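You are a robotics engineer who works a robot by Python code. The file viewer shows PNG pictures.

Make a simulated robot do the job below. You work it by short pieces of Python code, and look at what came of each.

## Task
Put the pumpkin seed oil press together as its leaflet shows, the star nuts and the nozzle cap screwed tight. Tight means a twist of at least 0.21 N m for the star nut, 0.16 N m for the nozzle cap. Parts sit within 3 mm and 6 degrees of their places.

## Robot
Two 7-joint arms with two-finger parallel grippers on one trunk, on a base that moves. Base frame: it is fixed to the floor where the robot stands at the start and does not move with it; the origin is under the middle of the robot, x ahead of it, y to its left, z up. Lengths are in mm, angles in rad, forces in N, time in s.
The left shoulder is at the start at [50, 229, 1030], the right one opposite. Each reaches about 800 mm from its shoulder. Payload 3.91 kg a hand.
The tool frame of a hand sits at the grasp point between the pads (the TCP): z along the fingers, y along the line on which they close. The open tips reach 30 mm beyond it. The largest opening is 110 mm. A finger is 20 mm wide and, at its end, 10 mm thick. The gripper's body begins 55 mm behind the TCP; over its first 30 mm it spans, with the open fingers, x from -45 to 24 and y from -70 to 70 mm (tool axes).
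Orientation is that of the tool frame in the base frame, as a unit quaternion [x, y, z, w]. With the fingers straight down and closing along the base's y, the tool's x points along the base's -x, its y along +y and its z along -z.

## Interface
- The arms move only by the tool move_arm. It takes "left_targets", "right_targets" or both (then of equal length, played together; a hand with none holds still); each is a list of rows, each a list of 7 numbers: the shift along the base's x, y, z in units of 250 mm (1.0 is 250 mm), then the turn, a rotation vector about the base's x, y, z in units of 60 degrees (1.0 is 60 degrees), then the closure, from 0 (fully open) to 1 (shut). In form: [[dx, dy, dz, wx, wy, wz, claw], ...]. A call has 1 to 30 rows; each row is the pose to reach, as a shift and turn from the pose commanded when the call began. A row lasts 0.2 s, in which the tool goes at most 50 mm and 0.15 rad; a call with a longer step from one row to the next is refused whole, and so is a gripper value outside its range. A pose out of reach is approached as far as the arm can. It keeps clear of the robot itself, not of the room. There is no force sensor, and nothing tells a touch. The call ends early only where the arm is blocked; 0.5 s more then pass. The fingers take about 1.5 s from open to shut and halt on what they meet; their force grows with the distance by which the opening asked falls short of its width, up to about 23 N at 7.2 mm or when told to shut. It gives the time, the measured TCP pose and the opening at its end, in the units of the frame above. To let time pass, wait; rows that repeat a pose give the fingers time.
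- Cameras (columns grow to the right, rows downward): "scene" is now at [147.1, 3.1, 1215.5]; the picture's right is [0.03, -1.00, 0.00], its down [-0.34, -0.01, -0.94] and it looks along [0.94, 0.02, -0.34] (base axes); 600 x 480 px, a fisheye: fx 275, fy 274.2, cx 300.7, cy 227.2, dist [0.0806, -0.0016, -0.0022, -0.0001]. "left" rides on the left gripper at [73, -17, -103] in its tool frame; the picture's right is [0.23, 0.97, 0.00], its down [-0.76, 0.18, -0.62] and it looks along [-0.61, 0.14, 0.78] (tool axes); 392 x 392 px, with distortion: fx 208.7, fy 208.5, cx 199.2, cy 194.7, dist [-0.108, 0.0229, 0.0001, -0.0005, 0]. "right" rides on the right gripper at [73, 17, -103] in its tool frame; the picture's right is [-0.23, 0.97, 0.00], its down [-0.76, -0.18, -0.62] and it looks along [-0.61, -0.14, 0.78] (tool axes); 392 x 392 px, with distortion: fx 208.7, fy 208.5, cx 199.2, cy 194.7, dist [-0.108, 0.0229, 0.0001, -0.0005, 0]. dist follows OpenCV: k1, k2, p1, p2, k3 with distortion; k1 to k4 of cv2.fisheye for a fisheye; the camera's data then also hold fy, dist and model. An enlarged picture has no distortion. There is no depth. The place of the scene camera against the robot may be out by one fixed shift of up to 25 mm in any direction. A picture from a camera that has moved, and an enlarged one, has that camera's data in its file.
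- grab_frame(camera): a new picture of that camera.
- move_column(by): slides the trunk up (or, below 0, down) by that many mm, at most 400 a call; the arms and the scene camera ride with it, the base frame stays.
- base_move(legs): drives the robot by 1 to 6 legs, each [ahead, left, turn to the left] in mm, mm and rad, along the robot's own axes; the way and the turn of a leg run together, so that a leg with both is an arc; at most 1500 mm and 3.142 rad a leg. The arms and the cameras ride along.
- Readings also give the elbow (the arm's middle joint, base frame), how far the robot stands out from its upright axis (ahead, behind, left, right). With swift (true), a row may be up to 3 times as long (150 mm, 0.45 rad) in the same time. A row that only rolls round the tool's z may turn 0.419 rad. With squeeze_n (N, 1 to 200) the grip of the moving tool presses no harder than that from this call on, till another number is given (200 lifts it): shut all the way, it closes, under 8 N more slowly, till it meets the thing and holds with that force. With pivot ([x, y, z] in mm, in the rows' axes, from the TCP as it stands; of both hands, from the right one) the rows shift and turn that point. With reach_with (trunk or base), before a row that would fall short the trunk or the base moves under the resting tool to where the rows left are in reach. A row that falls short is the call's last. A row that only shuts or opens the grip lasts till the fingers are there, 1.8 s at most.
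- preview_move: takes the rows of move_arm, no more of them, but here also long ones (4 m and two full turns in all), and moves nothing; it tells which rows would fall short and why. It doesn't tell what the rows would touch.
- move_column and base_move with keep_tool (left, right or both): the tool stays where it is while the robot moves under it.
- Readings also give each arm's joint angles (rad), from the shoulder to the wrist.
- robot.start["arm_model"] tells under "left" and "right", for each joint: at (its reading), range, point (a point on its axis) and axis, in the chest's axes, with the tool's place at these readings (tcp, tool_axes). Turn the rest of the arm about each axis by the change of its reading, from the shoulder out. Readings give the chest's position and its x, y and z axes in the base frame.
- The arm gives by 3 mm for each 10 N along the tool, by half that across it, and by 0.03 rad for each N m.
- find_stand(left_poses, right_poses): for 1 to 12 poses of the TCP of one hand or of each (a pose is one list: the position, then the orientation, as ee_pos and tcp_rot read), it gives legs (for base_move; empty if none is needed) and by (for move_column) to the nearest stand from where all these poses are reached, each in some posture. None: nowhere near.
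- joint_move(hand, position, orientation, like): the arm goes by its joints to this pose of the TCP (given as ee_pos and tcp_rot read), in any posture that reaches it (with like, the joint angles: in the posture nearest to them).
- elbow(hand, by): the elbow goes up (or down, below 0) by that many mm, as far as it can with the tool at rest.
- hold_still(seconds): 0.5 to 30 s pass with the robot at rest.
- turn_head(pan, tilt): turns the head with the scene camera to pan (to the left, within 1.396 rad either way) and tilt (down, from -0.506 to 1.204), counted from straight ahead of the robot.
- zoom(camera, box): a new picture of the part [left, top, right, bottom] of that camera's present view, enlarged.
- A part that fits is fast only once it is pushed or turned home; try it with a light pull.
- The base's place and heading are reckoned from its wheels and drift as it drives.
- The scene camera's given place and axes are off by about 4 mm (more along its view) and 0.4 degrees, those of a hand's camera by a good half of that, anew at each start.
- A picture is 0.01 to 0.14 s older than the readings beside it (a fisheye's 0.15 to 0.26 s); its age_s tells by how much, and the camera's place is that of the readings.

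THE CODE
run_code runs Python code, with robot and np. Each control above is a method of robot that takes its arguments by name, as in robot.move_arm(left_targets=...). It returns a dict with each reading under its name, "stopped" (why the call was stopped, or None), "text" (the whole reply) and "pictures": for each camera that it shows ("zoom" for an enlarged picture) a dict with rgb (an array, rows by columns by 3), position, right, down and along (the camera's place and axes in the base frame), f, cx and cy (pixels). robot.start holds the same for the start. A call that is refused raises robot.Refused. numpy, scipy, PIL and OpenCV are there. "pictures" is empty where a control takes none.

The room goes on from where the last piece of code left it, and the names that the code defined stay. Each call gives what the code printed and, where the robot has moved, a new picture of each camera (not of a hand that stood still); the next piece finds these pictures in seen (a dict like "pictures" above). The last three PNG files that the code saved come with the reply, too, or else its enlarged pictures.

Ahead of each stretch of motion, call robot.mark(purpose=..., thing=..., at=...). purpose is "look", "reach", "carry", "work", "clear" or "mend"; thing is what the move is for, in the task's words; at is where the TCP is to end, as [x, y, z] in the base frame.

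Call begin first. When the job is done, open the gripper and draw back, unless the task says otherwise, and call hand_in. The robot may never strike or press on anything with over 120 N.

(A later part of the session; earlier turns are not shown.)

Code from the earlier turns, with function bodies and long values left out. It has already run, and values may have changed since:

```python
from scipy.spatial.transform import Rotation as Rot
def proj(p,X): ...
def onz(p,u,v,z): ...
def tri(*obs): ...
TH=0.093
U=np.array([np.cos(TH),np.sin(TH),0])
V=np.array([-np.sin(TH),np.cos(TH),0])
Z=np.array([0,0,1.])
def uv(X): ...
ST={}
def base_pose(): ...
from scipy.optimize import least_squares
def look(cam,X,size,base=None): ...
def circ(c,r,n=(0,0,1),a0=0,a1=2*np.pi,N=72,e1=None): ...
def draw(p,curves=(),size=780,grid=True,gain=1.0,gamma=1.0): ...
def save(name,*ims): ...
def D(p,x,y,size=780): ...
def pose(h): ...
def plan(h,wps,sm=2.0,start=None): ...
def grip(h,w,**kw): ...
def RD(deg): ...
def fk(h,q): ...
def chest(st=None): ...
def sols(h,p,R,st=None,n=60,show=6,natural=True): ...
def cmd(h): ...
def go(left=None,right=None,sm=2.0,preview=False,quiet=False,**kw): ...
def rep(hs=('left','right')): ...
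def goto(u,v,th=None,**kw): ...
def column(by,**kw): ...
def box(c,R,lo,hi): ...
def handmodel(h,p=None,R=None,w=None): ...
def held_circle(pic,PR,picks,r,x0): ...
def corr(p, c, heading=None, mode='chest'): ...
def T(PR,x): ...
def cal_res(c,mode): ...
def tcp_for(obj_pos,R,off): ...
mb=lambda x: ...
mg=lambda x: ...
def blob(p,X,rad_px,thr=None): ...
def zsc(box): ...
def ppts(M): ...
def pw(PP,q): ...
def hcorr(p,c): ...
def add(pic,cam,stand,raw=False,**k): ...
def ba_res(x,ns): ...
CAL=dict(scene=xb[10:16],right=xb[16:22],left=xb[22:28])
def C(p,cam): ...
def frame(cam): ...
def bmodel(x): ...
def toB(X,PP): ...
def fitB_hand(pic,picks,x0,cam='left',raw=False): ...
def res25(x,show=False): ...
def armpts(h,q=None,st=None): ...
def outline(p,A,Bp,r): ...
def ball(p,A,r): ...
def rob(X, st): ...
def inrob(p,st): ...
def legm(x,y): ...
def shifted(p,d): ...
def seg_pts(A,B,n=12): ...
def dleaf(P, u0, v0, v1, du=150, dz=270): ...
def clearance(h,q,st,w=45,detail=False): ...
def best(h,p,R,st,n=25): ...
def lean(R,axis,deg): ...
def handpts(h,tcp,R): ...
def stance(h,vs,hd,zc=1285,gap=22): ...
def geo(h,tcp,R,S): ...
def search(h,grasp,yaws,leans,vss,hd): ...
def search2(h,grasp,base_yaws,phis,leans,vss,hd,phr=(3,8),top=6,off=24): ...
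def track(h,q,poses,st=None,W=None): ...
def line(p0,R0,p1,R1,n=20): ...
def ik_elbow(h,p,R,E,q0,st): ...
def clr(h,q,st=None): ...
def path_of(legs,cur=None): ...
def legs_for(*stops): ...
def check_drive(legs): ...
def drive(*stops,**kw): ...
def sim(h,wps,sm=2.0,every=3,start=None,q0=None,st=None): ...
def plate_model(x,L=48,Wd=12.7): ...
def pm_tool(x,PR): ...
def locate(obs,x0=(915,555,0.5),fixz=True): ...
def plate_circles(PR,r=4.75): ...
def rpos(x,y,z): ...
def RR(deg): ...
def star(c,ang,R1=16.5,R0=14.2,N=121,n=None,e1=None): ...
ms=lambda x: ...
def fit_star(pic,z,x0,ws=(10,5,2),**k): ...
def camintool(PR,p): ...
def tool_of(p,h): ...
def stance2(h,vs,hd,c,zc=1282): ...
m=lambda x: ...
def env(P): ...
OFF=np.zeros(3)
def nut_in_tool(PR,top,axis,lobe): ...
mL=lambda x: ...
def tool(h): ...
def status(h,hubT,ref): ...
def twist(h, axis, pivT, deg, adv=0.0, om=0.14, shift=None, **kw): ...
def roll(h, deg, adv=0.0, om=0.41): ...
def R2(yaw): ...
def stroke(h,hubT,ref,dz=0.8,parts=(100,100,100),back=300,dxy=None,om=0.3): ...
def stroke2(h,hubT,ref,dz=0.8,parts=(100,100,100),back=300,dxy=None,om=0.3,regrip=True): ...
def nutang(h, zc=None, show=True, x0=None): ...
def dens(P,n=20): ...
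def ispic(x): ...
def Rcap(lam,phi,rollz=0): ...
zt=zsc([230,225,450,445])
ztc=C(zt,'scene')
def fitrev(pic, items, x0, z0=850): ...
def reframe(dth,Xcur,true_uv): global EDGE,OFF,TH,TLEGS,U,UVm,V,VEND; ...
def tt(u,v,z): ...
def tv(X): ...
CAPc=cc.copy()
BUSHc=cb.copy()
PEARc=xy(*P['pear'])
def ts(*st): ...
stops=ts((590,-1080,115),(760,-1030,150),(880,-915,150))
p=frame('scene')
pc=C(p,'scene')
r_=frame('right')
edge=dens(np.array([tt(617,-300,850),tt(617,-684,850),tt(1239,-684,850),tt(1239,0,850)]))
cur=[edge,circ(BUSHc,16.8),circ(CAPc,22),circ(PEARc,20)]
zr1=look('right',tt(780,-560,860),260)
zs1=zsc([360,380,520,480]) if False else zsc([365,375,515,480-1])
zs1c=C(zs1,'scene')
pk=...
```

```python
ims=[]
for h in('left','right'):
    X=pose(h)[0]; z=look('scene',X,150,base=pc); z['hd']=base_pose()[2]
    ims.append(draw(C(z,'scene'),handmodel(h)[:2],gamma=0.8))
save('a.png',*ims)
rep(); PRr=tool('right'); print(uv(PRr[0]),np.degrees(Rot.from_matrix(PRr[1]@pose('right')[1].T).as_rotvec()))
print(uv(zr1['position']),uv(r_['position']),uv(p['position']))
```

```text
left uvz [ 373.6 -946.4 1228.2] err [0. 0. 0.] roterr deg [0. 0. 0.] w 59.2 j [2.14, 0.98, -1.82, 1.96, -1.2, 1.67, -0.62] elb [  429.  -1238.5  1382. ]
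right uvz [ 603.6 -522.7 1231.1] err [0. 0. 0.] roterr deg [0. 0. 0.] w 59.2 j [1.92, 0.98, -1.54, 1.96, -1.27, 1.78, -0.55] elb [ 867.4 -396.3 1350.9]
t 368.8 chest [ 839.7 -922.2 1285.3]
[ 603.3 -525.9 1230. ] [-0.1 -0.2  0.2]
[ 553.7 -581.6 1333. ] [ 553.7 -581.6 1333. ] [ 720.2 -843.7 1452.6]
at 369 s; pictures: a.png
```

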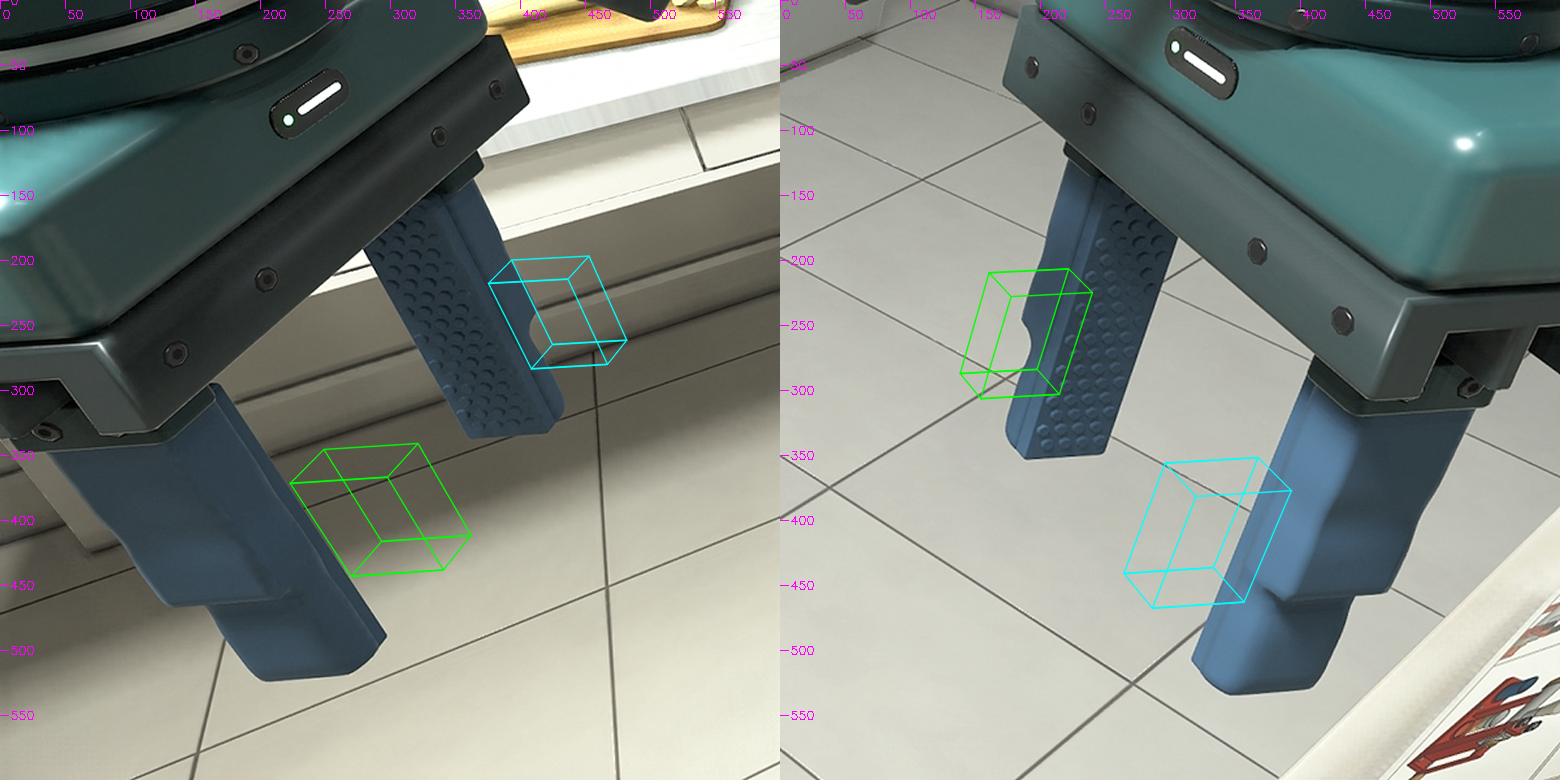

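```python
cw=CAL['scene'].copy(); cw[:3]=Rot.from_euler('z',0.093).as_matrix()@cw[:3]
ims=[]; ZH={}
for h in('left','right'):
    X=pose(h)[0]; z=look('scene',X,150,base=pc); z['hd']=base_pose()[2]; ZH[h]=z
    ims.append(draw(corr(z,cw,mode='base'),handmodel(h)[:2],gamma=0.8))
save('a.png',*ims)
zs1c=corr(zs1,cw,mode='base'); ztc=corr(zt,cw,mode='base')
for n,(a,b,c_,zz) in pk.items():
    X,e=tri(D(zs1c,*a,1000),D(zr1,*b))
    print(n,'tri',tv(X),e,'| scene',tv(onz(*D(zs1c,*a,1000),zz)),'hand',tv(onz(*D(zr1,*b),zz)),'prev',tv(onz(*D(ztc,*c_,1200),zz)))
```

```text
bush tri [ 689.5 -616.1  898.5] [0.9, 0.9] | scene [ 688.8 -608.5  880. ] hand [ 693.4 -618.5  880. ] prev [ 708.  -608.7  880. ]
flower tri [ 746.3 -542.8  888.6] [1.7, 1.7] | scene [ 748.3 -528.   862. ] hand [ 754.6 -542.2  862. ] prev [ 771.2 -529.6  862. ]
slice2 tri [ 817.  -540.8  889.4] [2.2, 2.2] | scene [ 822.9 -524.9  862. ] hand [ 829.4 -540.4  862. ] prev [ 847.4 -527.   862. ]
slice1 tri [ 811.7 -445.7  891.2] [2.8, 2.8] | scene [ 817.9 -423.   862. ] hand [ 824.2 -439.6  862. ] prev [ 844.5 -425.2  862. ]
skew tri [ 674.9 -552.5  980.4] [1.1, 1.1] | scene [ 672.1 -533.9  950. ] hand [ 681.9 -551.7  950. ] prev [ 698.6 -531.8  950. ]
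at 369 s; pictures: a.png
```

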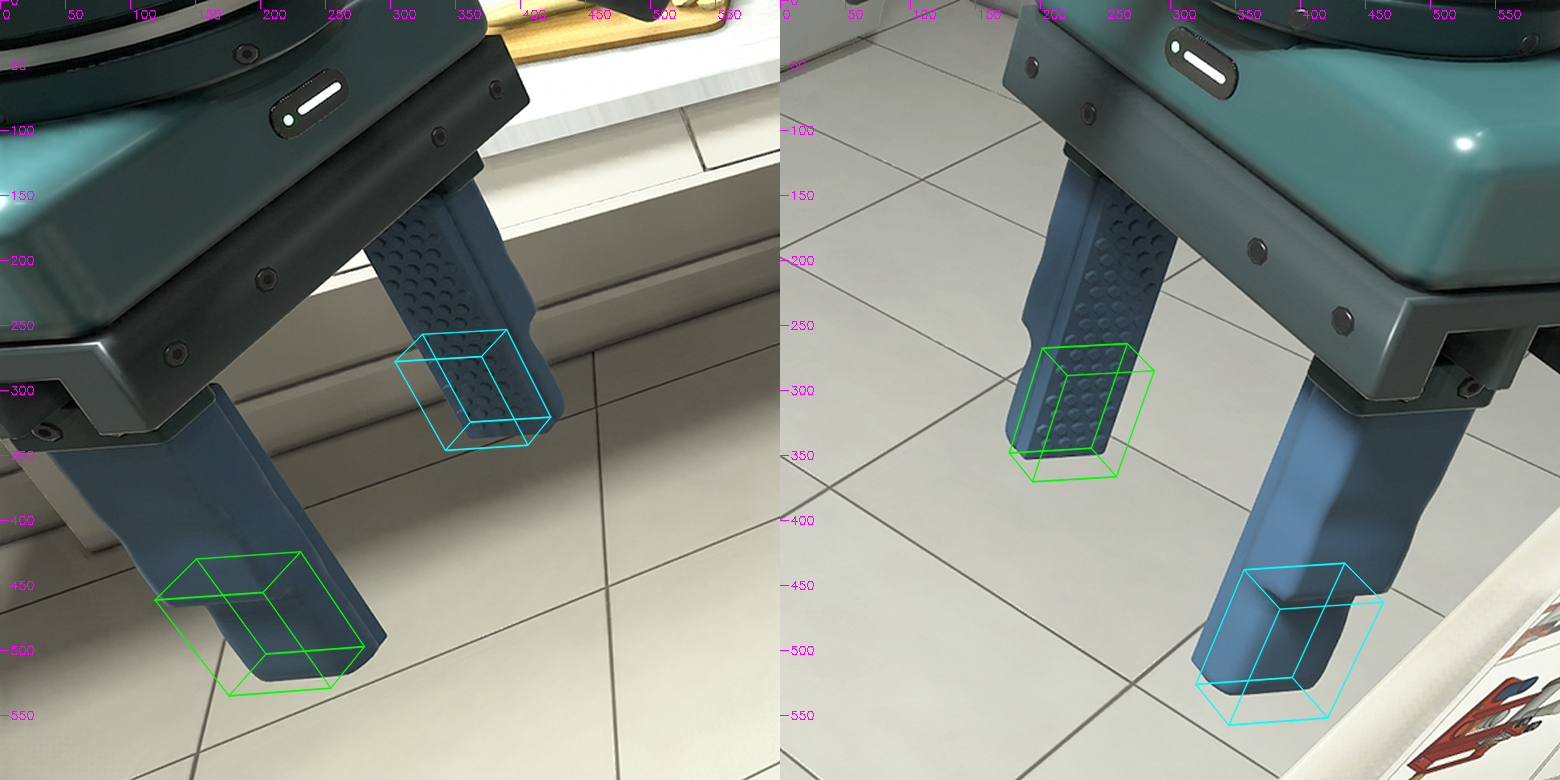

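```python
obs=[]
for h,px in(('left',[(472,437),(549,433),(386,636)]),('right',[(247,459),(324,454),(412,660)])):
    PR=pose(h); w=ST[h+'_width']; cs=[T(PR,[sx*9.5,sy*w/2,30]) for sx in(1,-1) for sy in(1,-1)]
    zc_=corr(ZH[h],cw,mode='base')
    for q in px:
        qq=np.array(D(ZH[h],*q)[1:]); k=int(np.argmin([np.linalg.norm(proj(zc_,X)-qq) for X in cs])); obs.append((ZH[h],qq,cs[k])); print(h,q,k)
for n,(a,b,c_,zz) in pk.items():
    if n!='skew': obs.append((zs1,np.array(D(zs1,*a,1000)[1:]),onz(*D(zr1,*b),zz)))
def res(x):
    o=[]
    for pic,q,X in obs:
        pc_=corr(pic,np.r_[x[:3],cw[3:]+x[3:]],mode='base'); o.extend((proj(pc_,X)-q)*np.linalg.norm(X-pic['position'])/pic['f'])
    return np.r_[o,x[3:]*4]
s=least_squares(res,np.r_[cw[:3],0,0,0]); print(s.x.round(2),np.round(s.fun,1))
h0,h1=0.093,base_pose()[2]; Rz=lambda a:Rot.from_euler('z',a).as_matrix()
A=np.block([[np.eye(2),Rz(h0)[:2,:2]],[np.eye(2),Rz(h1)[:2,:2]]]); sol=np.linalg.solve(A,np.r_[cw[:2],s.x[:2]]); print('world',sol[:2],'chest',sol[2:])
```

```text
left (472, 437) 3
left (549, 433) 1
left (386, 636) 0
right (247, 459) 0
right (324, 454) 2
right (412, 660) 1
[-13.2  -1.2  -1.1  -0.5   0.3   0.7] [-0.5  2.5 -0.3  1.8  2.8  0.4  1.3 -2.9  1.6 -3.1  0.6 -4.1  0.5 -3.6
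 -1.   1.4 -0.7  3.7 -2.9  1.  -2.1  1.3  2.6]
world [-13.4   1.7] chest [-1.3  2.6]
at 369 s; pictures: none, as the robot has not moved
```

```python
ztc=C(zt,'scene')
true={n:tv(onz(*D(ztc,*c_,1200),zz)) for n,(a,b,c_,zz) in pk.items() if n!='skew'}
cur_={n:tv(onz(*D(zr1,*b),zz)) for n,(a,b,c_,zz) in pk.items() if n!='skew'}
true['BR']=np.array([1239,-684,850]); cur_['BR']=tv(onz(*D(r_,51,371),850))
true['bBR']=tv(onz(*D(ztc,803,301,1200),858)); cur_['bBR']=tv(onz(*D(r_,124,384),858))
true['bFR']=tv(onz(*D(ztc,570,441,1200),858)); cur_['bFR']=tv(onz(*D(r_,195,285),858))
true['bFL']=tv(onz(*D(ztc,323,199,1200),858)); cur_['bFL']=tv(onz(*D(r_,369,410),858))
def rigid(true,cur):
    A=np.array([true[n][:2] for n in true]); B=np.array([cur[n][:2] for n in true]); a=A-A.mean(0); b=B-B.mean(0)
    th=np.arctan2((a[:,0]*b[:,1]-a[:,1]*b[:,0]).sum(),(a*b).sum()); R=np.array([[np.cos(th),-np.sin(th)],[np.sin(th),np.cos(th)]])
    print('rot',round(np.degrees(th),2),'shift',(B.mean(0)-A.mean(0)).round(1),{n:np.round(x,1).tolist() for n,x in zip(true,b-a@R.T)}); return np.degrees(th),A.mean(0),B.mean(0)
dth,Am,Bm=rigid(true,cur_)
TRUE=dict(true); TRUE['cap']=np.array([1180.4,-71.6,850]); TRUE['bush0']=np.array([711.1,-624.9,850]); TRUE['pear']=np.array([700.6,-553,850])
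```

```text
rot 1.55 shift [-23.7   7.3] {'bush': [3.7, 5.2], 'flower': [3.8, 0.8], 'slice2': [2.5, -2.1], 'slice1': [3.0, -3.0], 'BR': [-5.3, 5.3], 'bBR': [-5.9, -1.8], 'bFR': [-0.3, -0.4], 'bFL': [-1.5, -4.0]}
at 369 s; pictures: none, as the robot has not moved
```

```python
reframe(1.4,tt(Bm[0],Bm[1],850),Am)
print('base',tv(np.r_[base_pose()[:2],0]),np.degrees(base_pose()[2]-TH))
CAPc=tt(1176,-75,850)
def capgrasp(c,R,zc=853.5):
    d=R[:,2]-Z*R[2,2]; d/=np.linalg.norm(d); lam=np.arcsin(np.hypot(*R[:2,2]))
    corner=np.r_[c[:2],zc]-d*5*np.cos(lam); return corner+R[:,0]*10-R[:,2]*30
Rg=Rcap(35,35); pg=capgrasp(CAPc,Rg); print(tv(pg))
b=base_pose(); st=(*uv([*ST['chest position'][:2],0])[:2],np.degrees(b[2]-TH),1205)
p0,R0=pose('right'); p0=p0-Z*80
W1=dict(p=tt(900,-420,1130),R=lean(RD(-35),U,8)); W2=dict(p=tt(1110,-330,1040),R=Rcap(25,32)); W3=dict(p=tt(1145,-185,945),R=Rg,w=66)
q=sim('right',[W1,W2,W3],every=2,start=(p0,R0),st=st)
q=sim('right',[dict(p=pg-Rg[:,2]*30),dict(p=pg)],every=1,start=(W3['p'],Rg),q0=q,st=st)
```

```text
TH 0.14885053606381854 OFF [-64.  -25.3   0. ]
base [ 882.4 -912.5    0. ] 150.29539331554753
[1168.5  -85.7  883.8]
0 [ 596.  -535.3 1150.6] [1.93, 1.01, -1.54, 1.98, -1.27, 1.79, -0.52] [ 863. -416. 1269.] {'fore': 149, 'upper': 146, 'hand': 176, 'tip': 187, 'lim': 0.22, 'err': -0.0}
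2 [ 631.6 -522.  1147.6] [1.95, 1.14, -1.55, 2.08, -1.27, 1.8, -0.32] [ 903. -414. 1261.] {'fore': 157, 'upper': 147, 'hand': 149, 'tip': 149, 'lim': 0.21, 'err': -0.0}
4 [ 672.7 -506.6 1144. ] [1.99, 1.29, -1.56, 2.18, -1.29, 1.83, -0.1] [ 949. -417. 1247.] {'fore': 143, 'upper': 133, 'hand': 116, 'tip': 103, 'lim': 0.17, 'err': -0.0}
6 [ 713.7 -491.2 1140.5] [2.02, 1.45, -1.55, 2.25, -1.31, 1.88, 0.1] [ 993. -428. 1230.] {'fore': 136, 'upper': 126, 'hand': 90, 'tip': 64, 'lim': 0.13, 'err': -0.0}
8 [ 754.8 -475.8 1137. ] [2.04, 1.6, -1.54, 2.3, -1.34, 1.94, 0.27] [1033. -445. 1210.] {'fore': 96, 'upper': 86, 'hand': 83, 'tip': 53, 'lim': 0.07, 'err': -0.0}
10 [ 795.9 -460.4 1133.5] [2.06, 1.75, -1.52, 2.33, -1.38, 2.0, 0.41] [1068. -467. 1189.] {'fore': 61, 'upper': 51, 'hand': 98, 'tip': 84, 'lim': 0.0, 'err': -0.0}
12 [ 836.5 -444.8 1128.1] [2.06, 1.9, -1.49, 2.34, -1.45, 2.06, 0.53] [1098. -494. 1168.] {'fore': 31, 'upper': 21, 'hand': 116, 'tip': 119, 'lim': -0.05, 'err': -0.0}
14 [ 875.1 -428.6 1113.3] [2.05, 2.05, -1.49, 2.36, -1.58, 2.05, 0.62] [1126. -528. 1148.] {'fore': 3, 'upper': -7, 'hand': 115, 'tip': 123, 'lim': -0.04, 'err': -0.0}
16 [ 913.3 -412.2 1096.9] [2.04, 2.2, -1.5, 2.36, -1.73, 2.01, 0.7] [1146. -564. 1131.] {'fore': -17, 'upper': -27, 'hand': 111, 'tip': 110, 'lim': -0.01, 'err': -0.0}
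18 [ 951.4 -395.8 1080.5] [2.03, 2.32, -1.53, 2.34, -1.87, 1.96, 0.8] [1159. -597. 1118.] {'fore': -30, 'upper': -40, 'hand': 97, 'tip': 111, 'lim': 0.04, 'err': -0.0}
20 [ 989.6 -379.5 1064.1] [2.04, 2.41, -1.57, 2.29, -2.01, 1.91, 0.91] [1166. -623. 1107.] {'fore': -37, 'upper': -47, 'hand': 88, 'tip': 91, 'lim': 0.1, 'err': -0.0}
22 [1027.8 -363.  1047.7] [2.06, 2.48, -1.61, 2.22, -2.14, 1.85, 1.05] [1167. -640. 1096.] {'fore': -38, 'upper': -48, 'hand': 60, 'tip': 99, 'lim': 0.09, 'err': -0.0}
24 [1055.1 -317.7 1015.3] [2.08, 2.45, -1.73, 2.06, -2.3, 1.71, 1.11] [1163. -632. 1091.] {'fore': -34, 'upper': -44, 'hand': 40, 'tip': 79, 'lim': 0.11, 'err': -0.0}
26 [1072.4 -246.   968.4] [2.14, 2.34, -1.92, 1.78, -2.44, 1.47, 1.11] [1149. -597. 1090.] {'fore': -20, 'upper': -30, 'hand': 37, 'tip': 59, 'lim': 0.22, 'err': -0.0}
28 [1081.  -210.3  945. ] [2.19, 2.27, -2.02, 1.61, -2.5, 1.35, 1.13] [1138. -576. 1090.] {'fore': -9, 'upper': -19, 'hand': 25, 'tip': 50, 'lim': 0.29, 'err': -0.0}
worst {'fore': -38, 'upper': -48, 'hand': 25, 'tip': 50, 'lim': -0.05, 'err': -0.0}
0 [1082.5 -200.5  940.8] [2.2, 2.25, -2.04, 1.56, -2.49, 1.32, 1.12] [1134. -568. 1091.] {'fore': -5, 'upper': -15, 'hand': 25, 'tip': 50, 'lim': 0.32, 'err': -0.0}
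1 [1086.9 -173.2  929. ] [2.25, 2.17, -2.11, 1.4, -2.47, 1.25, 1.09] [1121. -547. 1095.] {'fore': 8, 'upper': -2, 'hand': 33, 'tip': 46, 'lim': 0.39, 'err': -0.0}
2 [1094.2 -137.9  909.8] [2.35, 2.06, -2.25, 1.17, -2.42, 1.12, 1.05] [1100. -518. 1102.] {'fore': 29, 'upper': 19, 'hand': 38, 'tip': 35, 'lim': 0.31, 'err': -0.0}
3 [1101.1 -116.6  892.1] [2.47, 1.99, -2.42, 0.98, -2.36, 1.01, 1.02] [1082. -498. 1106.] {'fore': 47, 'upper': 37, 'hand': 31, 'tip': 18, 'lim': 0.14, 'err': -0.0}
4 [1104.5 -111.   883.8] [2.53, 1.97, -2.5, 0.91, -2.34, 0.97, 1.0] [1075. -492. 1106.] {'fore': 54, 'upper': 44, 'hand': 28, 'tip': 9, 'lim': 0.07, 'err': -0.0}
worst {'fore': -5, 'upper': -15, 'hand': 25, 'tip': 9, 'lim': 0.07, 'err': -0.0}
at 369 s; pictures: none, as the robot has not moved
```

```python
def worstcase(h,wps,sm=2.0,start=None,dz=0,every=2,phs=range(0,136,15)):
    org,rows=plan(h,wps,sm,start=cmd(h) if start is None else start); c,Rc=chest(); S=uv(c+Rc@fk(h,ST[h+'_joint angles'])[2][1])+[0,0,dz]; W=[]
    for i,(p,R,w) in enumerate(rows):
        Rm=R.as_matrix(); g=geo(h,p,Rm,S)
        if g is None: print(i,'out of reach'); continue
        tip=env(np.array([uv(p+Rm@np.array([sx*10,s*(w/2+10),30])) for s in(1,-1) for sx in(1,-1)])).min()
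        el=[(round(o[0]),o[1]) for o in g[2] if o[1] in phs]; W.append((g[0],tip,min(el)[0]))
        if i%every==0 or i==len(rows)-1: print(i,tv(p),'L',round(g[1]),'hand',round(g[0]),'tip',round(tip),'arm',min(el),max(el))
    print('worst hand,tip,arm',np.round(np.min(W,0)),'S',S-OFF)
def Rl(lam,az): return Rcap(lam,90-az)
A1=dict(p=tt(700,-300,1235),R=lean(RD(0),-V,15)@np.eye(3))
A1=dict(p=tt(680,-330,1235),R=lean(RD(5),np.cross(Z,-(np.cos(np.radians(130))*U+np.sin(np.radians(130))*V)),12))
A2=dict(p=tt(880,-130,1220),R=Rl(27,115))
A3=dict(p=tt(1060,-60,1200),R=Rl(33,75))
A4=dict(p=tt(1140,-65,1150),R=Rg,w=66)
worstcase('right',[A1,A2,A3,A4])
q=sim('right',[A1,A2,A3,A4],every=3)
r=go(right=[A1,A2,A3,A4],preview=True)
```

```text
0 [ 655.6 -505.5 1231.2] L 374 hand 229 tip 199 arm (49, 135) (231, 75)
2 [ 661.6 -461.9 1232.2] L 385 hand 209 tip 172 arm (60, 135) (231, 30)
4 [ 668.7 -411.2 1233.3] L 401 hand 191 tip 146 arm (78, 135) (231, 30)
6 [ 675.8 -360.5 1234.3] L 422 hand 180 tip 130 arm (94, 135) (231, 30)
8 [ 698.  -312.4 1233.6] L 435 hand 165 tip 117 arm (116, 135) (231, 15)
10 [ 741.9 -268.1 1230.4] L 439 hand 150 tip 92 arm (115, 135) (231, 15)
12 [ 786.1 -223.9 1227. ] L 451 hand 141 tip 74 arm (99, 90) (231, 0)
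14 [ 830.4 -179.6 1223.7] L 469 hand 139 tip 69 arm (80, 90) (231, 0)
16 [ 876.6 -136.8 1220.1] L 492 hand 145 tip 81 arm (71, 90) (231, 0)
18 [ 941.2 -106.2 1213.2] L 506 hand 129 tip 75 arm (56, 90) (228, 0)
20 [1010.9  -79.1 1205.5] L 525 hand 116 tip 60 arm (49, 90) (202, 0)
22 [1078.2  -62.  1187.6] L 544 hand 96 tip 40 arm (48, 90) (162, 0)
24 [1132.   -64.5 1155. ] L 552 hand 63 tip 56 arm (42, 90) (132, 15)
25 [1140.  -65. 1150.] L 554 hand 56 tip 48 arm (42, 90) (128, 15)
worst hand,tip,arm [56. 40. 42.] S [ 951.8 -693.7 1285.4]
0 [ 591.6 -530.8 1231.2] [1.92, 1.0, -1.54, 1.95, -1.28, 1.79, -0.54] [ 862. -416. 1349.] {'fore': 219, 'upper': 210, 'hand': 229, 'tip': 208, 'lim': 0.22, 'err': -0.0}
3 [ 601.2 -461.9 1232.7] [1.93, 1.12, -1.57, 1.88, -1.39, 1.77, -0.4] [ 899. -413. 1340.] {'fore': 219, 'upper': 209, 'hand': 199, 'tip': 167, 'lim': 0.24, 'err': -0.0}
6 [ 611.7 -385.8 1234.3] [1.94, 1.2, -1.59, 1.75, -1.51, 1.74, -0.23] [ 922. -414. 1332.] {'fore': 207, 'upper': 197, 'hand': 180, 'tip': 139, 'lim': 0.27, 'err': -0.0}
9 [ 655.8 -315.5 1232. ] [1.95, 1.35, -1.6, 1.68, -1.62, 1.69, -0.05] [ 965. -420. 1317.] {'fore': 164, 'upper': 154, 'hand': 156, 'tip': 112, 'lim': 0.32, 'err': -0.0}
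12 [ 722.1 -249.2 1227. ] [1.95, 1.51, -1.6, 1.62, -1.71, 1.61, 0.11] [1011. -434. 1299.] {'fore': 118, 'upper': 108, 'hand': 141, 'tip': 80, 'lim': 0.39, 'err': -0.0}
15 [ 788.5 -182.8 1222.1] [1.96, 1.6, -1.59, 1.46, -1.79, 1.52, 0.26] [1034. -445. 1289.] {'fore': 95, 'upper': 85, 'hand': 141, 'tip': 75, 'lim': 0.49, 'err': -0.0}
18 [ 877.2 -131.5 1213.2] [1.96, 1.68, -1.59, 1.32, -1.94, 1.46, 0.44] [1054. -457. 1280.] {'fore': 75, 'upper': 65, 'hand': 129, 'tip': 81, 'lim': 0.54, 'err': -0.0}
21 [ 981.4  -92.4 1200. ] [1.95, 1.72, -1.59, 1.13, -2.11, 1.41, 0.61] [1062. -462. 1276.] {'fore': 67, 'upper': 57, 'hand': 109, 'tip': 55, 'lim': 0.6, 'err': -0.0}
24 [1068.   -89.8 1155. ] [1.9, 1.77, -1.68, 1.02, -2.2, 1.32, 0.89] [1075. -471. 1270.] {'fore': 54, 'upper': 44, 'hand': 63, 'tip': 63, 'lim': 0.66, 'err': -0.0}
25 [1076.   -90.3 1150. ] [1.89, 1.77, -1.69, 1.0, -2.21, 1.31, 0.92] [1075. -472. 1270.] {'fore': 54, 'upper': 44, 'hand': 56, 'tip': 55, 'lim': 0.66, 'err': -0.0}
worst {'fore': 54, 'upper': 44, 'hand': 56, 'tip': 47, 'lim': 0.22, 'err': -0.0}
26 rows: every row is in reach
at 369 s; pictures: scene
```

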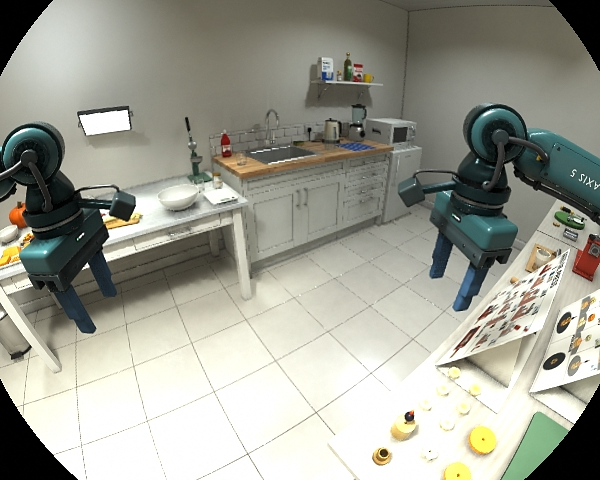

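```python
A3['p']=tt(1060,-60,1215); A4['p']=tt(1140,-70,1165)
robot.mark(purpose='reach',thing='nozzle cap',at=pg.tolist())
go(right=[A1,A2,A3,A4])
print(tv(ST['right_elbow']),clr('right',ST['right_joint angles']))
r_=frame('right'); z=look('right',CAPc+Z*15,200)
cur=[circ(CAPc,22),dens(np.array([tt(1239,-300,850),tt(1239,100,850)])),dens(np.array([tt(1026,-250,1118),tt(1026,172,1118)]))]
save('a.png',draw(r_,cur),draw(z,cur))
```

```text
right uvz [1074.9  -94.5 1166.2] err [-1.1  0.8  1.2] roterr deg [0.  0.1 0.2] w 66.4 j [1.85, 1.78, -1.58, 1.04, -2.22, 1.38, 0.9] elb [1079.2 -474.5 1269.4]
t 375.3 chest [ 818.9 -940.4 1281.2]
[1143.2 -449.2 1269.4] {'fore': 48, 'upper': 38, 'hand': 56}
at 375 s; pictures: scene, right, a.png
```

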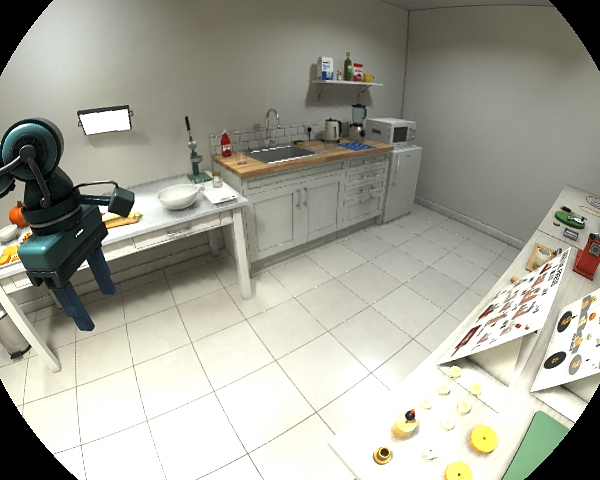

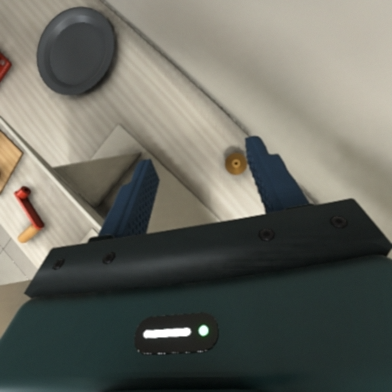

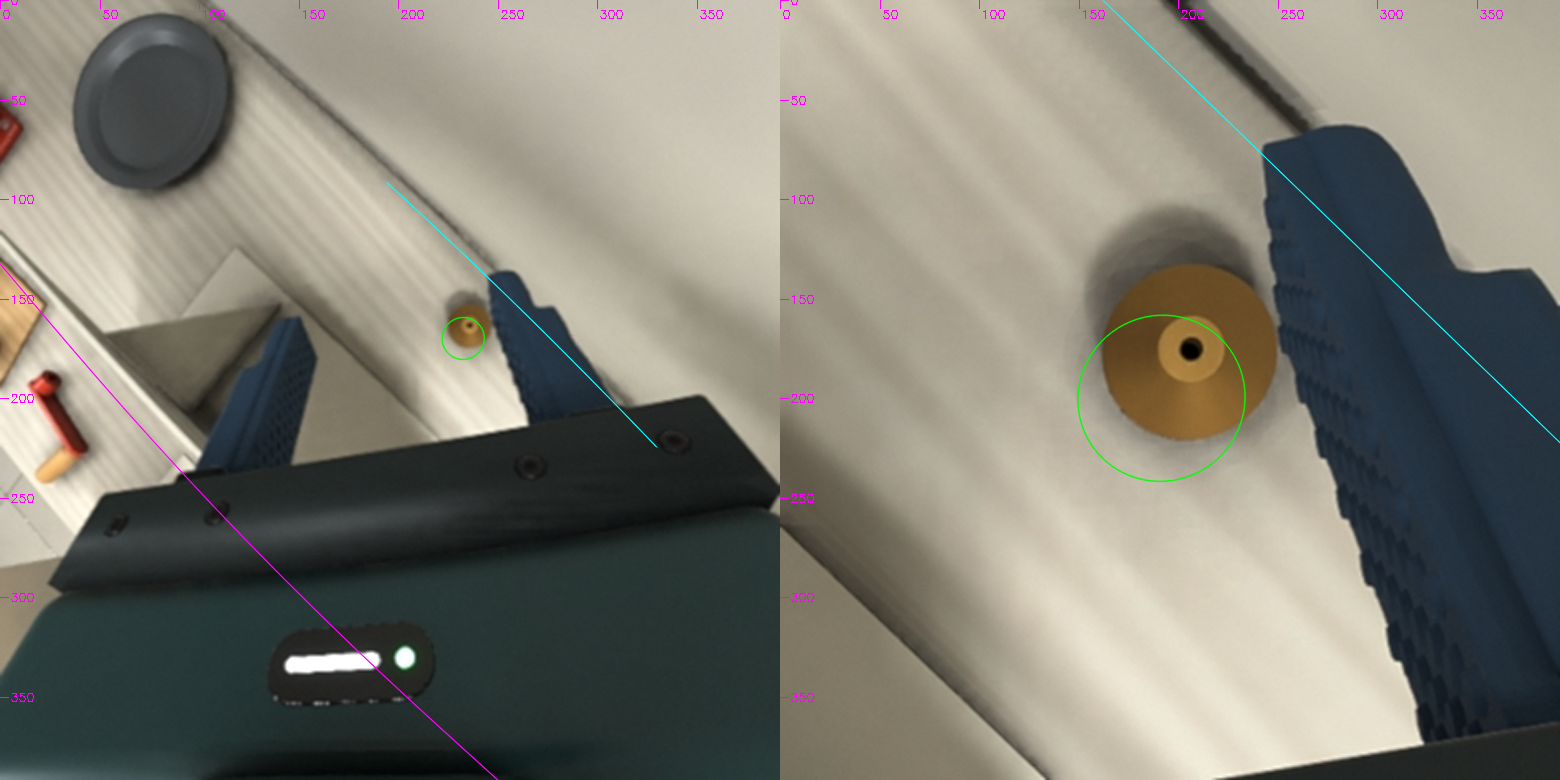

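```python
Xc=onz(*D(z,411,349),881.6); print('cap',tv(Xc),'R',np.linalg.norm(onz(*D(z,322,352),869)-onz(*D(z,497,352),869))/2)
for q in[(390,5),(520,130)]: print('table back edge',tv(onz(*D(z,*q),850)))
for q in[(415,5),(535,118)]: print('wall foot',tv(onz(*D(z,*q),850)))
for q in[(200,5),(630,408)]: print('back edge',tv(onz(*D(r_,*q),850)))
for q in[(0,238),(100,345),(200,458)]: print('leaf top',tv(onz(*D(r_,*q),1118)))
CAPc=np.r_[Xc[:2],850]; CAPHI=(z,411,349)
reframe(0,CAPc,(1180,-71.6))
pg=capgrasp(CAPc,Rg); print(tv(pg))
B1=dict(p=pg+Z*90-U*8)
worstcase('right',[B1,dict(p=pg)])
```

```text
cap [1188.1  -72.2  881.6] R 21.901651275522713
table back edge [1249.8   -4.4  850. ]
table back edge [1249.9  -51.6  850. ]
wall foot [1254.2   -9.2  850. ]
wall foot [1254.7  -52.3  850. ]
back edge [1249.2  424.   850. ]
back edge [1247.1 -250.3  850. ]
leaf top [1036.1  132.4 1118. ]
leaf top [1039.5   46.5 1118. ]
leaf top [1038.6  -29.8 1118. ]
TH 0.14885053606381854 OFF [-55.9 -25.9   0. ]
[1172.5  -82.3  883.8]
0 [1133.6  -70.1 1154.9] L 547 hand 63 tip 55 arm (41, 90) (134, 15)
2 [1145.4  -74.8 1086.1] L 546 hand 40 tip 43 arm (34, 90) (101, 15)
4 [1159.1  -80.2 1004.6] L 556 hand 37 tip 29 arm (39, 90) (48, 120)
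6 [1169.   -82.3  922.8] L 580 hand 27 tip 19 arm (29, 0) (52, 105)
8 [1172.5  -82.3  883.8] L 596 hand 24 tip 4 arm (23, 0) (57, 120)
worst hand,tip,arm [24.  4. 23.] S [ 945.6 -691.1 1281.2]
at 375 s; pictures: none, as the robot has not moved
```

```python
WALL=1243
B0=dict(p=pg+Z*230-U*18+V*6); B1=dict(p=pg+Z*125-U*4)
worstcase('right',[B0,B1],every=3)
go(right=[B0,B1])
print(tv(ST['right_elbow']),clr('right',ST['right_joint angles']))
column(-65); rep(['right'])
r_=frame('right'); z=look('right',CAPc+Z*15,110); PR=tool_of(z,'right')
cur=[circ(CAPc,22),circ(CAPc+Z*19,22),circ(CAPc+Z*31.6,8)]
save('a.png',draw(r_,cur),draw(z,cur))
```

```text
0 [1136.1  -70.7 1155.5] L 547 hand 65 tip 57 arm (45, 90) (136, 15)
3 [1163.2  -80.1 1048.1] L 550 hand 38 tip 30 arm (35, 90) (79, 30)
5 [1168.5  -82.3 1008.8] L 556 hand 33 tip 25 arm (39, 90) (58, 120)
worst hand,tip,arm [33. 25. 34.] S [ 945.6 -691.1 1281.2]
right uvz [1112.8 -109.5 1010.1] err [ 0.2 -1.3  1.3] roterr deg [-0.   0.2  0.2] w 66.4 j [1.77, 1.82, -2.11, 0.99, -1.98, 0.89, 1.1] elb [1089.1 -480.  1258.8]
t 377.6 chest [ 817.6 -941.8 1280.3]
[1145.  -454.2 1258.8] {'fore': 53, 'upper': 43, 'hand': 33}
right uvz [1113.1 -107.8  944.4] err [0. 0. 0.] roterr deg [0. 0. 0.] w 66.4 j [1.82, 1.83, -2.14, 0.99, -2.0, 0.9, 1.09] elb [1090.8 -483.1 1190.3]
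t 378.9 chest [ 817.9 -941.8 1215.1]
at 379 s; pictures: scene, right, left, a.png
```

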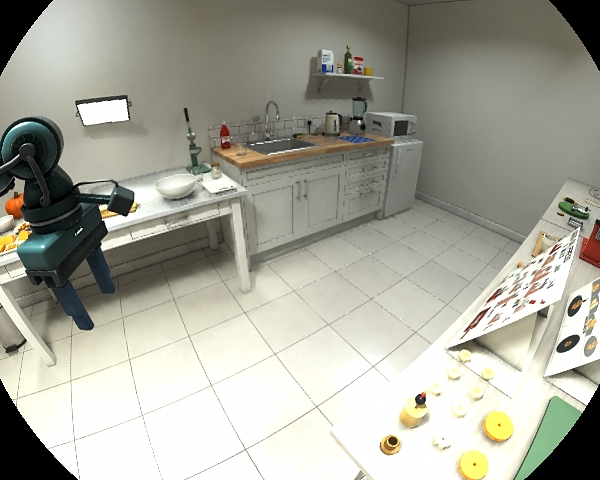

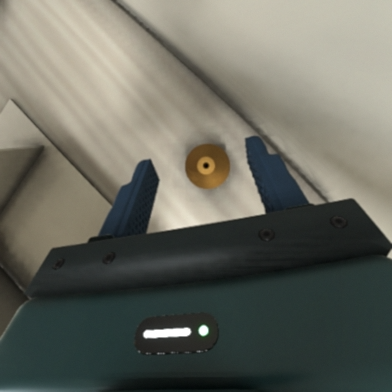

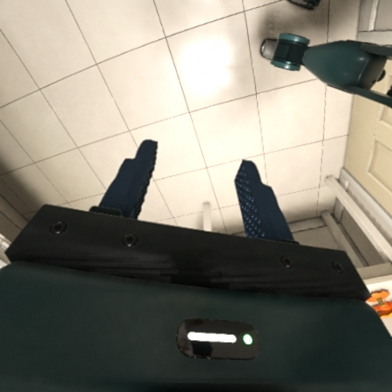

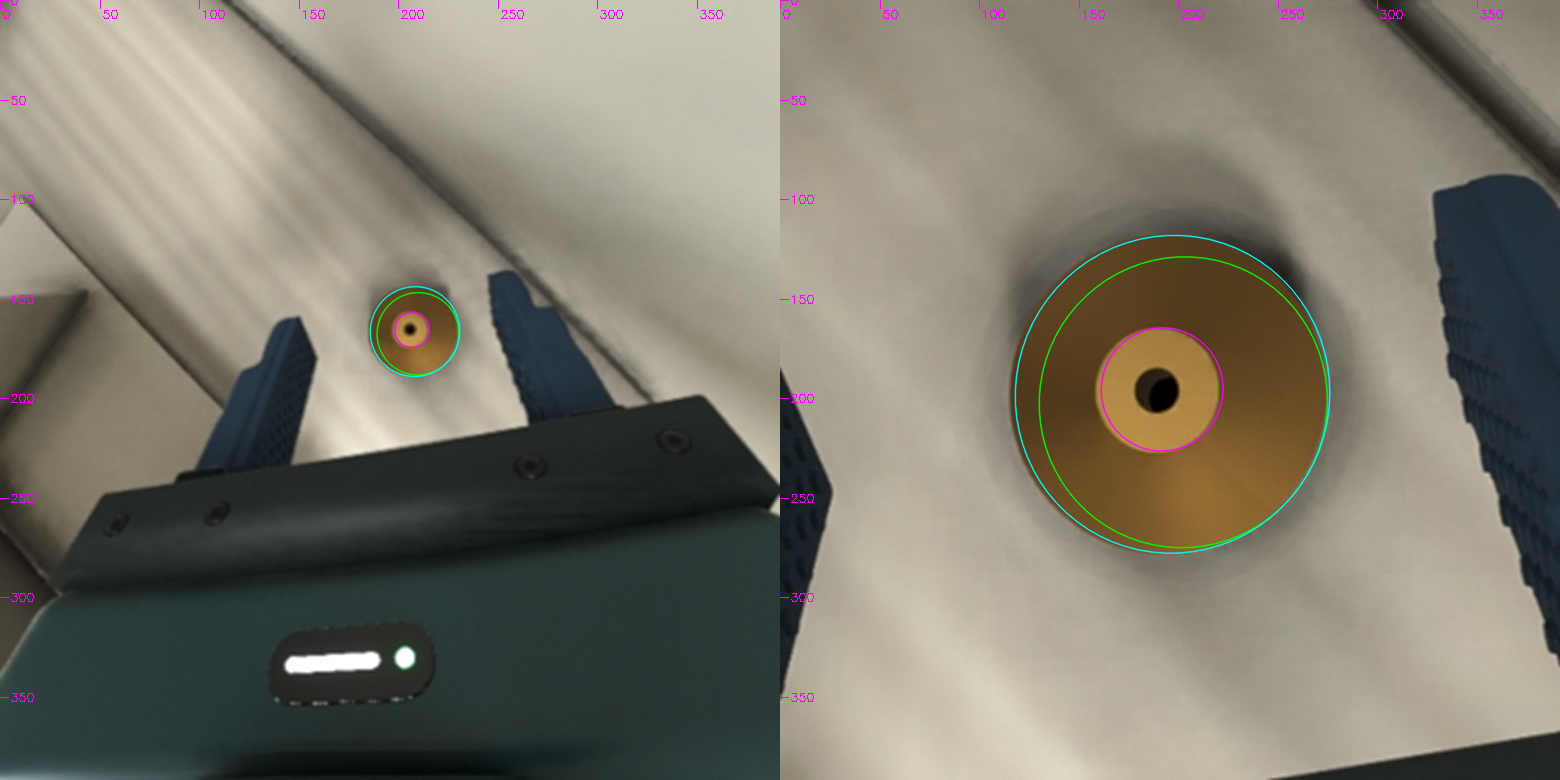

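```python
Xc=onz(*D(z,377,390),881.6); CAPc=np.r_[Xc[:2],850]; bias=PR[0]-pose('right')[0]; print(tv(CAPc),uv(bias))
pg=capgrasp(CAPc,Rg)
go(right=[dict(p=pg+Z*35,R=Rg,w=60,v=25),dict(p=pg,v=15)],sm=1)
z=look('right',CAPc+Z*15,90); PR=tool_of(z,'right'); Xc=onz(*D(z,390,390),881.6)
im0=draw(z,[circ(CAPc+Z*19,22),circ(CAPc+Z*31.6,8)])
print(tv(PR[0]),tv(pg))
grip('right',0); rep(['right'])
z=look('right',CAPc+Z*15,90)
save('a.png',im0,draw(z,[circ(CAPc+Z*19,22),circ(CAPc+Z*31.6,8)]))
```

```text
[1179.6  -71.3  850. ] [ 0.5 -2.4  2.6]
right uvz [1115.  -110.   885.1] err [-1.1 -2.1  1.3] roterr deg [-0.   0.1 -0.3] w 60.5 j [1.7, 1.63, -2.58, 0.84, -1.61, 0.57, 1.19] elb [1049.4 -452.7 1203.3]
t 380.5 chest [ 817.9 -941.9 1220.3]
[1171.6  -84.5  884.5] [1172.   -82.   883.8]
right width 44.0
right uvz [1114.5 -109.8  885.4] err [-1.6 -1.9  1.6] roterr deg [ 0.1  0.1 -0.4] w 44.0 j [1.7, 1.63, -2.57, 0.84, -1.61, 0.57, 1.19] elb [1049.4 -452.7 1203.3]
t 381.5 chest [ 818.  -941.9 1220.3]
at 382 s; pictures: scene, right, a.png
```

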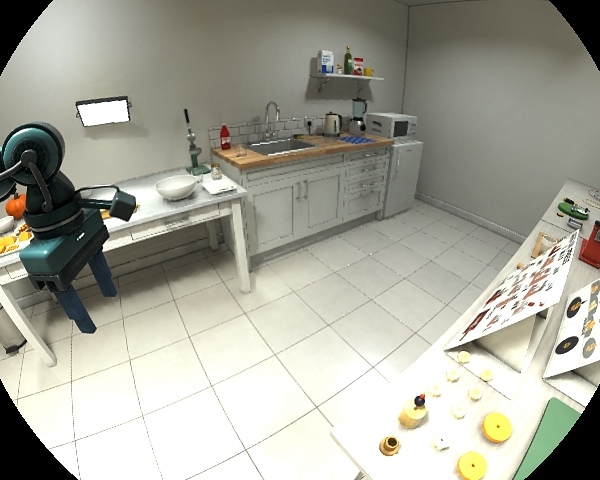

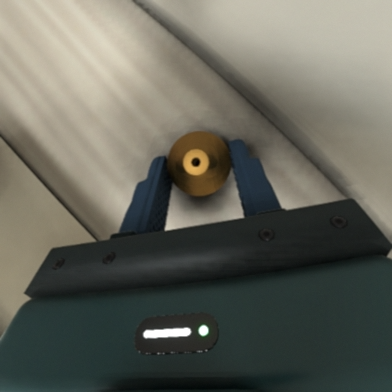

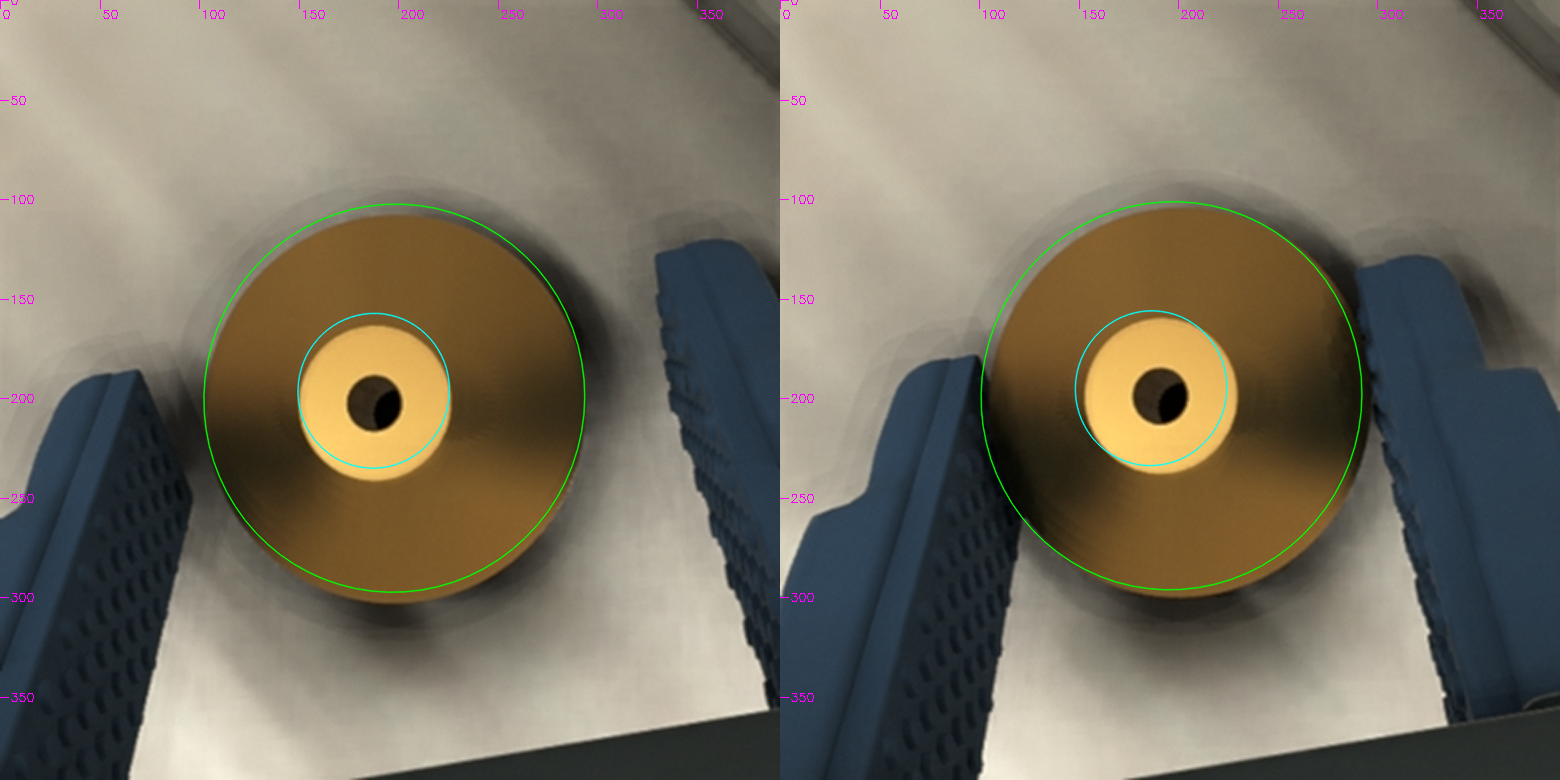

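```python
PRg=tool('right'); CAPT=PRg[1].T@(onz(*D(z,381,396),881.6)-Z*31.6-PRg[0]); CAPAX=PRg[1].T@Z; print('cap base in tool',CAPT.round(1),CAPAX.round(3))
CAPIMG=z; PG_CMD=cmd('right')[0].copy()
O=[dict(p=pg+Z*125-U*4,v=35),dict(p=pg+Z*230-U*18+V*6),dict(p=tt(1135,-70,1180)),dict(p=tt(1055,-70,1225),R=Rl(35,75)),dict(p=tt(860,-140,1230),R=Rl(35,115)),dict(p=tt(620,-440,1200),R=Rl(35,160))]
worstcase('right',O,every=2)
def Rb(az,nose=7): return Rl(90-nose,az)
SP=tt(812,-625,850); BU=tt(711,-625,850)
for (bu,bv,hd) in[(330,-760,10),(330,-800,15),(340,-800,30),(330,-700,0),(350,-850,30)]:
  for zc in(1120,1220):
    st=(bu+OFF[0],bv+OFF[1],hd,zc); out=[]
    R1=Rl(35,hd+30); R2_=RD(hd+90); R3=Rb(90)
    for h,p_,R_ in(('right',capgrasp(SP,R1),R1),('left',SP+Z*33,R2_),('right',BU+Z*13-R3[:,2]*22,R3),('right',BU+Z*40-R3[:,2]*90,R3)):
        k=sols(h,p_,R_,st,n=25,show=0); out.append((round(k[0][0],2),np.round(k[0][1],1).tolist()) if k else None)
    print(bu,bv,hd,zc,round(np.hypot(bu-658,bv+630)),out)
```

```text
cap base in tool [-8.   0.3 36.8] [ 0.6 -0.  -0.8]
0 [1171.8  -82.   892.8] L 573 hand 30 tip 13 arm (22, 0) (70, 120)
2 [1169.8  -82.   952.9] L 557 hand 31 tip 50 arm (39, 0) (48, 135)
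4 [1165.3  -80.8 1026.6] L 547 hand 36 tip 55 arm (32, 90) (66, 45)
6 [1152.7  -75.8 1111.7] L 549 hand 49 tip 67 arm (40, 90) (120, 15)
8 [1120.9  -70.4 1184.1] L 555 hand 78 tip 97 arm (58, 90) (145, 15)
10 [1058.   -72.8 1219.2] L 544 hand 125 tip 73 arm (63, 90) (182, 0)
12 [ 982.7  -95.9 1226.9] L 515 hand 134 tip 82 arm (60, 90) (228, 0)
14 [ 905.2 -123.8 1228.8] L 492 hand 146 tip 125 arm (67, 90) (243, 0)
16 [ 837.4 -168.6 1227.1] L 462 hand 138 tip 82 arm (72, 90) (243, 0)
18 [ 782.9 -236.4 1220.4] L 414 hand 128 tip 70 arm (73, 90) (229, 0)
20 [ 728.5 -304.3 1213.6] L 375 hand 119 tip 89 arm (88, 75) (216, 15)
22 [ 674.2 -372.3 1206.8] L 349 hand 124 tip 132 arm (95, 120) (218, 15)
24 [ 627.1 -431.2 1200.9] L 338 hand 150 tip 180 arm (64, 135) (234, 15)
25 [ 620. -440. 1200.] L 338 hand 156 tip 189 arm (57, 135) (237, 15)
worst hand,tip,arm [30. 13. 22.] S [ 944.7 -692.6 1220.3]
330 -760 10 1120 353 [(np.float64(0.71), [1.5, 0.3, -1.7, 1.8, 0.9, -1.1, -2.0]), (np.float64(0.37), [1.3, 0.3, -1.4, 1.4, -1.8, 1.6, -0.5]), (np.float64(0.66), [0.6, 0.6, -1.1, 1.9, 2.0, -0.4, 1.9]), (np.float64(0.5), [1.4, 0.9, -2.0, 2.0, -2.3, -0.4, 0.3])]
330 -760 10 1220 353 [(np.float64(0.7), [1.0, 0.3, -1.5, 1.6, 0.6, -1.1, -2.2]), (np.float64(0.63), [1.3, 0.3, -1.6, 1.3, -1.8, 1.4, -0.5]), (np.float64(0.85), [0.3, 0.4, -0.9, 1.6, -1.0, 0.6, -1.7]), (np.float64(0.77), [0.2, 0.6, -0.7, 1.7, 2.0, -0.7, 1.6])]
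330 -800 15 1120 369 [(np.float64(0.71), [1.2, 0.3, -1.4, 1.8, 0.7, -1.3, -2.3]), (np.float64(0.67), [1.7, 0.3, -1.9, 1.4, -1.4, 1.3, -0.5]), (np.float64(0.66), [0.5, 0.5, -1.0, 1.9, -1.4, 0.4, -1.0]), (np.float64(0.47), [0.6, 0.9, -1.1, 2.0, 2.1, -0.3, 1.9])]
330 -800 15 1220 369 [(np.float64(0.66), [1.3, 0.3, -1.9, 1.6, 0.7, -0.9, -1.9]), (np.float64(0.64), [1.4, 0.2, -1.8, 1.3, -1.7, 1.3, -0.5]), (np.float64(0.92), [0.5, 0.5, -1.3, 1.6, -0.5, 0.3, -2.1]), (np.float64(0.74), [0.0, 0.4, -0.5, 1.8, 1.7, -0.8, 1.7])]
340 -800 30 1120 361 [(np.float64(0.5), [1.1, 0.7, -1.3, 2.0, -2.3, 1.2, 0.8]), (np.float64(0.31), [1.4, -0.1, -1.5, 1.1, -1.7, 1.6, -0.4]), (np.float64(0.43), [0.4, 0.9, -1.0, 2.1, -1.4, 0.0, -1.0]), (np.float64(0.26), [0.1, 1.1, -0.7, 2.3, 2.5, -0.1, 1.5])]
340 -800 30 1220 361 [(np.float64(0.5), [1.5, 0.6, -2.1, 1.9, 0.7, -0.7, -1.9]), (np.float64(0.26), [1.3, -0.1, -1.6, 0.9, -1.9, 1.4, -0.5]), (np.float64(0.74), [-0.0, 0.5, -0.6, 1.8, 2.0, -0.5, 1.5]), (np.float64(0.55), [0.9, 1.1, -1.8, 2.0, -2.0, -0.5, -0.3])]
330 -700 0 1120 335 [(np.float64(0.47), [0.9, 0.1, -1.1, 1.8, 0.5, -1.5, -2.4]), (np.float64(0.51), [1.5, 0.4, -1.6, 1.6, -1.6, 1.5, -0.4]), (np.float64(0.73), [0.3, 0.4, -0.7, 1.8, 1.7, -0.9, 1.9]), (np.float64(0.61), [0.6, 0.8, -1.0, 1.9, 2.2, -0.7, 1.8])]
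330 -700 0 1220 335 [(np.float64(0.63), [1.0, 0.2, -1.5, 1.6, 0.5, -1.2, -2.1]), (np.float64(0.45), [1.1, 0.4, -1.3, 1.5, -2.0, 1.6, -0.5]), (np.float64(0.9), [0.6, 0.5, -1.2, 1.5, -0.7, 0.6, -1.9]), (np.float64(0.87), [0.6, 0.7, -1.2, 1.6, -0.6, 0.7, -1.8])]
350 -850 30 1120 379 [(np.float64(0.62), [1.6, 0.5, -1.9, 1.9, -2.2, 0.9, 1.1]), (np.float64(0.41), [1.4, 0.0, -1.5, 1.1, -1.8, 1.6, -0.5]), (np.float64(0.5), [0.8, 0.8, -1.5, 2.0, 2.1, 0.2, 2.0]), (np.float64(0.29), [0.3, 1.0, -0.9, 2.2, -2.1, 0.1, -0.2])]
350 -850 30 1220 379 [(np.float64(0.76), [1.1, 0.5, -1.6, 1.8, 0.7, -1.0, -2.2]), (np.float64(0.4), [1.2, -0.0, -1.5, 1.0, -1.9, 1.5, -0.5]), (np.float64(0.81), [0.2, 0.5, -0.9, 1.7, -1.0, 0.2, -1.7]), (np.float64(0.58), [0.9, 0.9, -1.8, 1.9, -1.8, -0.5, -0.5])]
at 382 s; pictures: none, as the robot has not moved
```

```python
robot.mark(purpose='carry',thing='nozzle cap',at=O[-1]['p'].tolist())
r=go(right=O,preview=True)
assert 'every row' in r['text']
go(right=O)
PR=tool('right'); z=look('right',T(PR,CAPT+CAPAX*15),90); PR=tool_of(z,'right'); ax=PR[1]@CAPAX
save('a.png',draw(z,[circ(T(PR,CAPT+CAPAX*19),22,n=ax),circ(T(PR,CAPT+CAPAX*31.6),8,n=ax)]))
```

```text
26 rows: every row is in reach
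right uvz [ 562.2 -467.  1201.2] err [-1.9 -1.2  1.2] roterr deg [ 0.2  0.2 -0.1] w 44.0 j [1.65, 1.23, -1.18, 2.11, -1.71, 1.49, 0.71] elb [ 926.4 -409.4 1237. ]
t 387.2 chest [ 818.9 -941.3 1221.3]
at 387 s; pictures: scene, right, a.png
```

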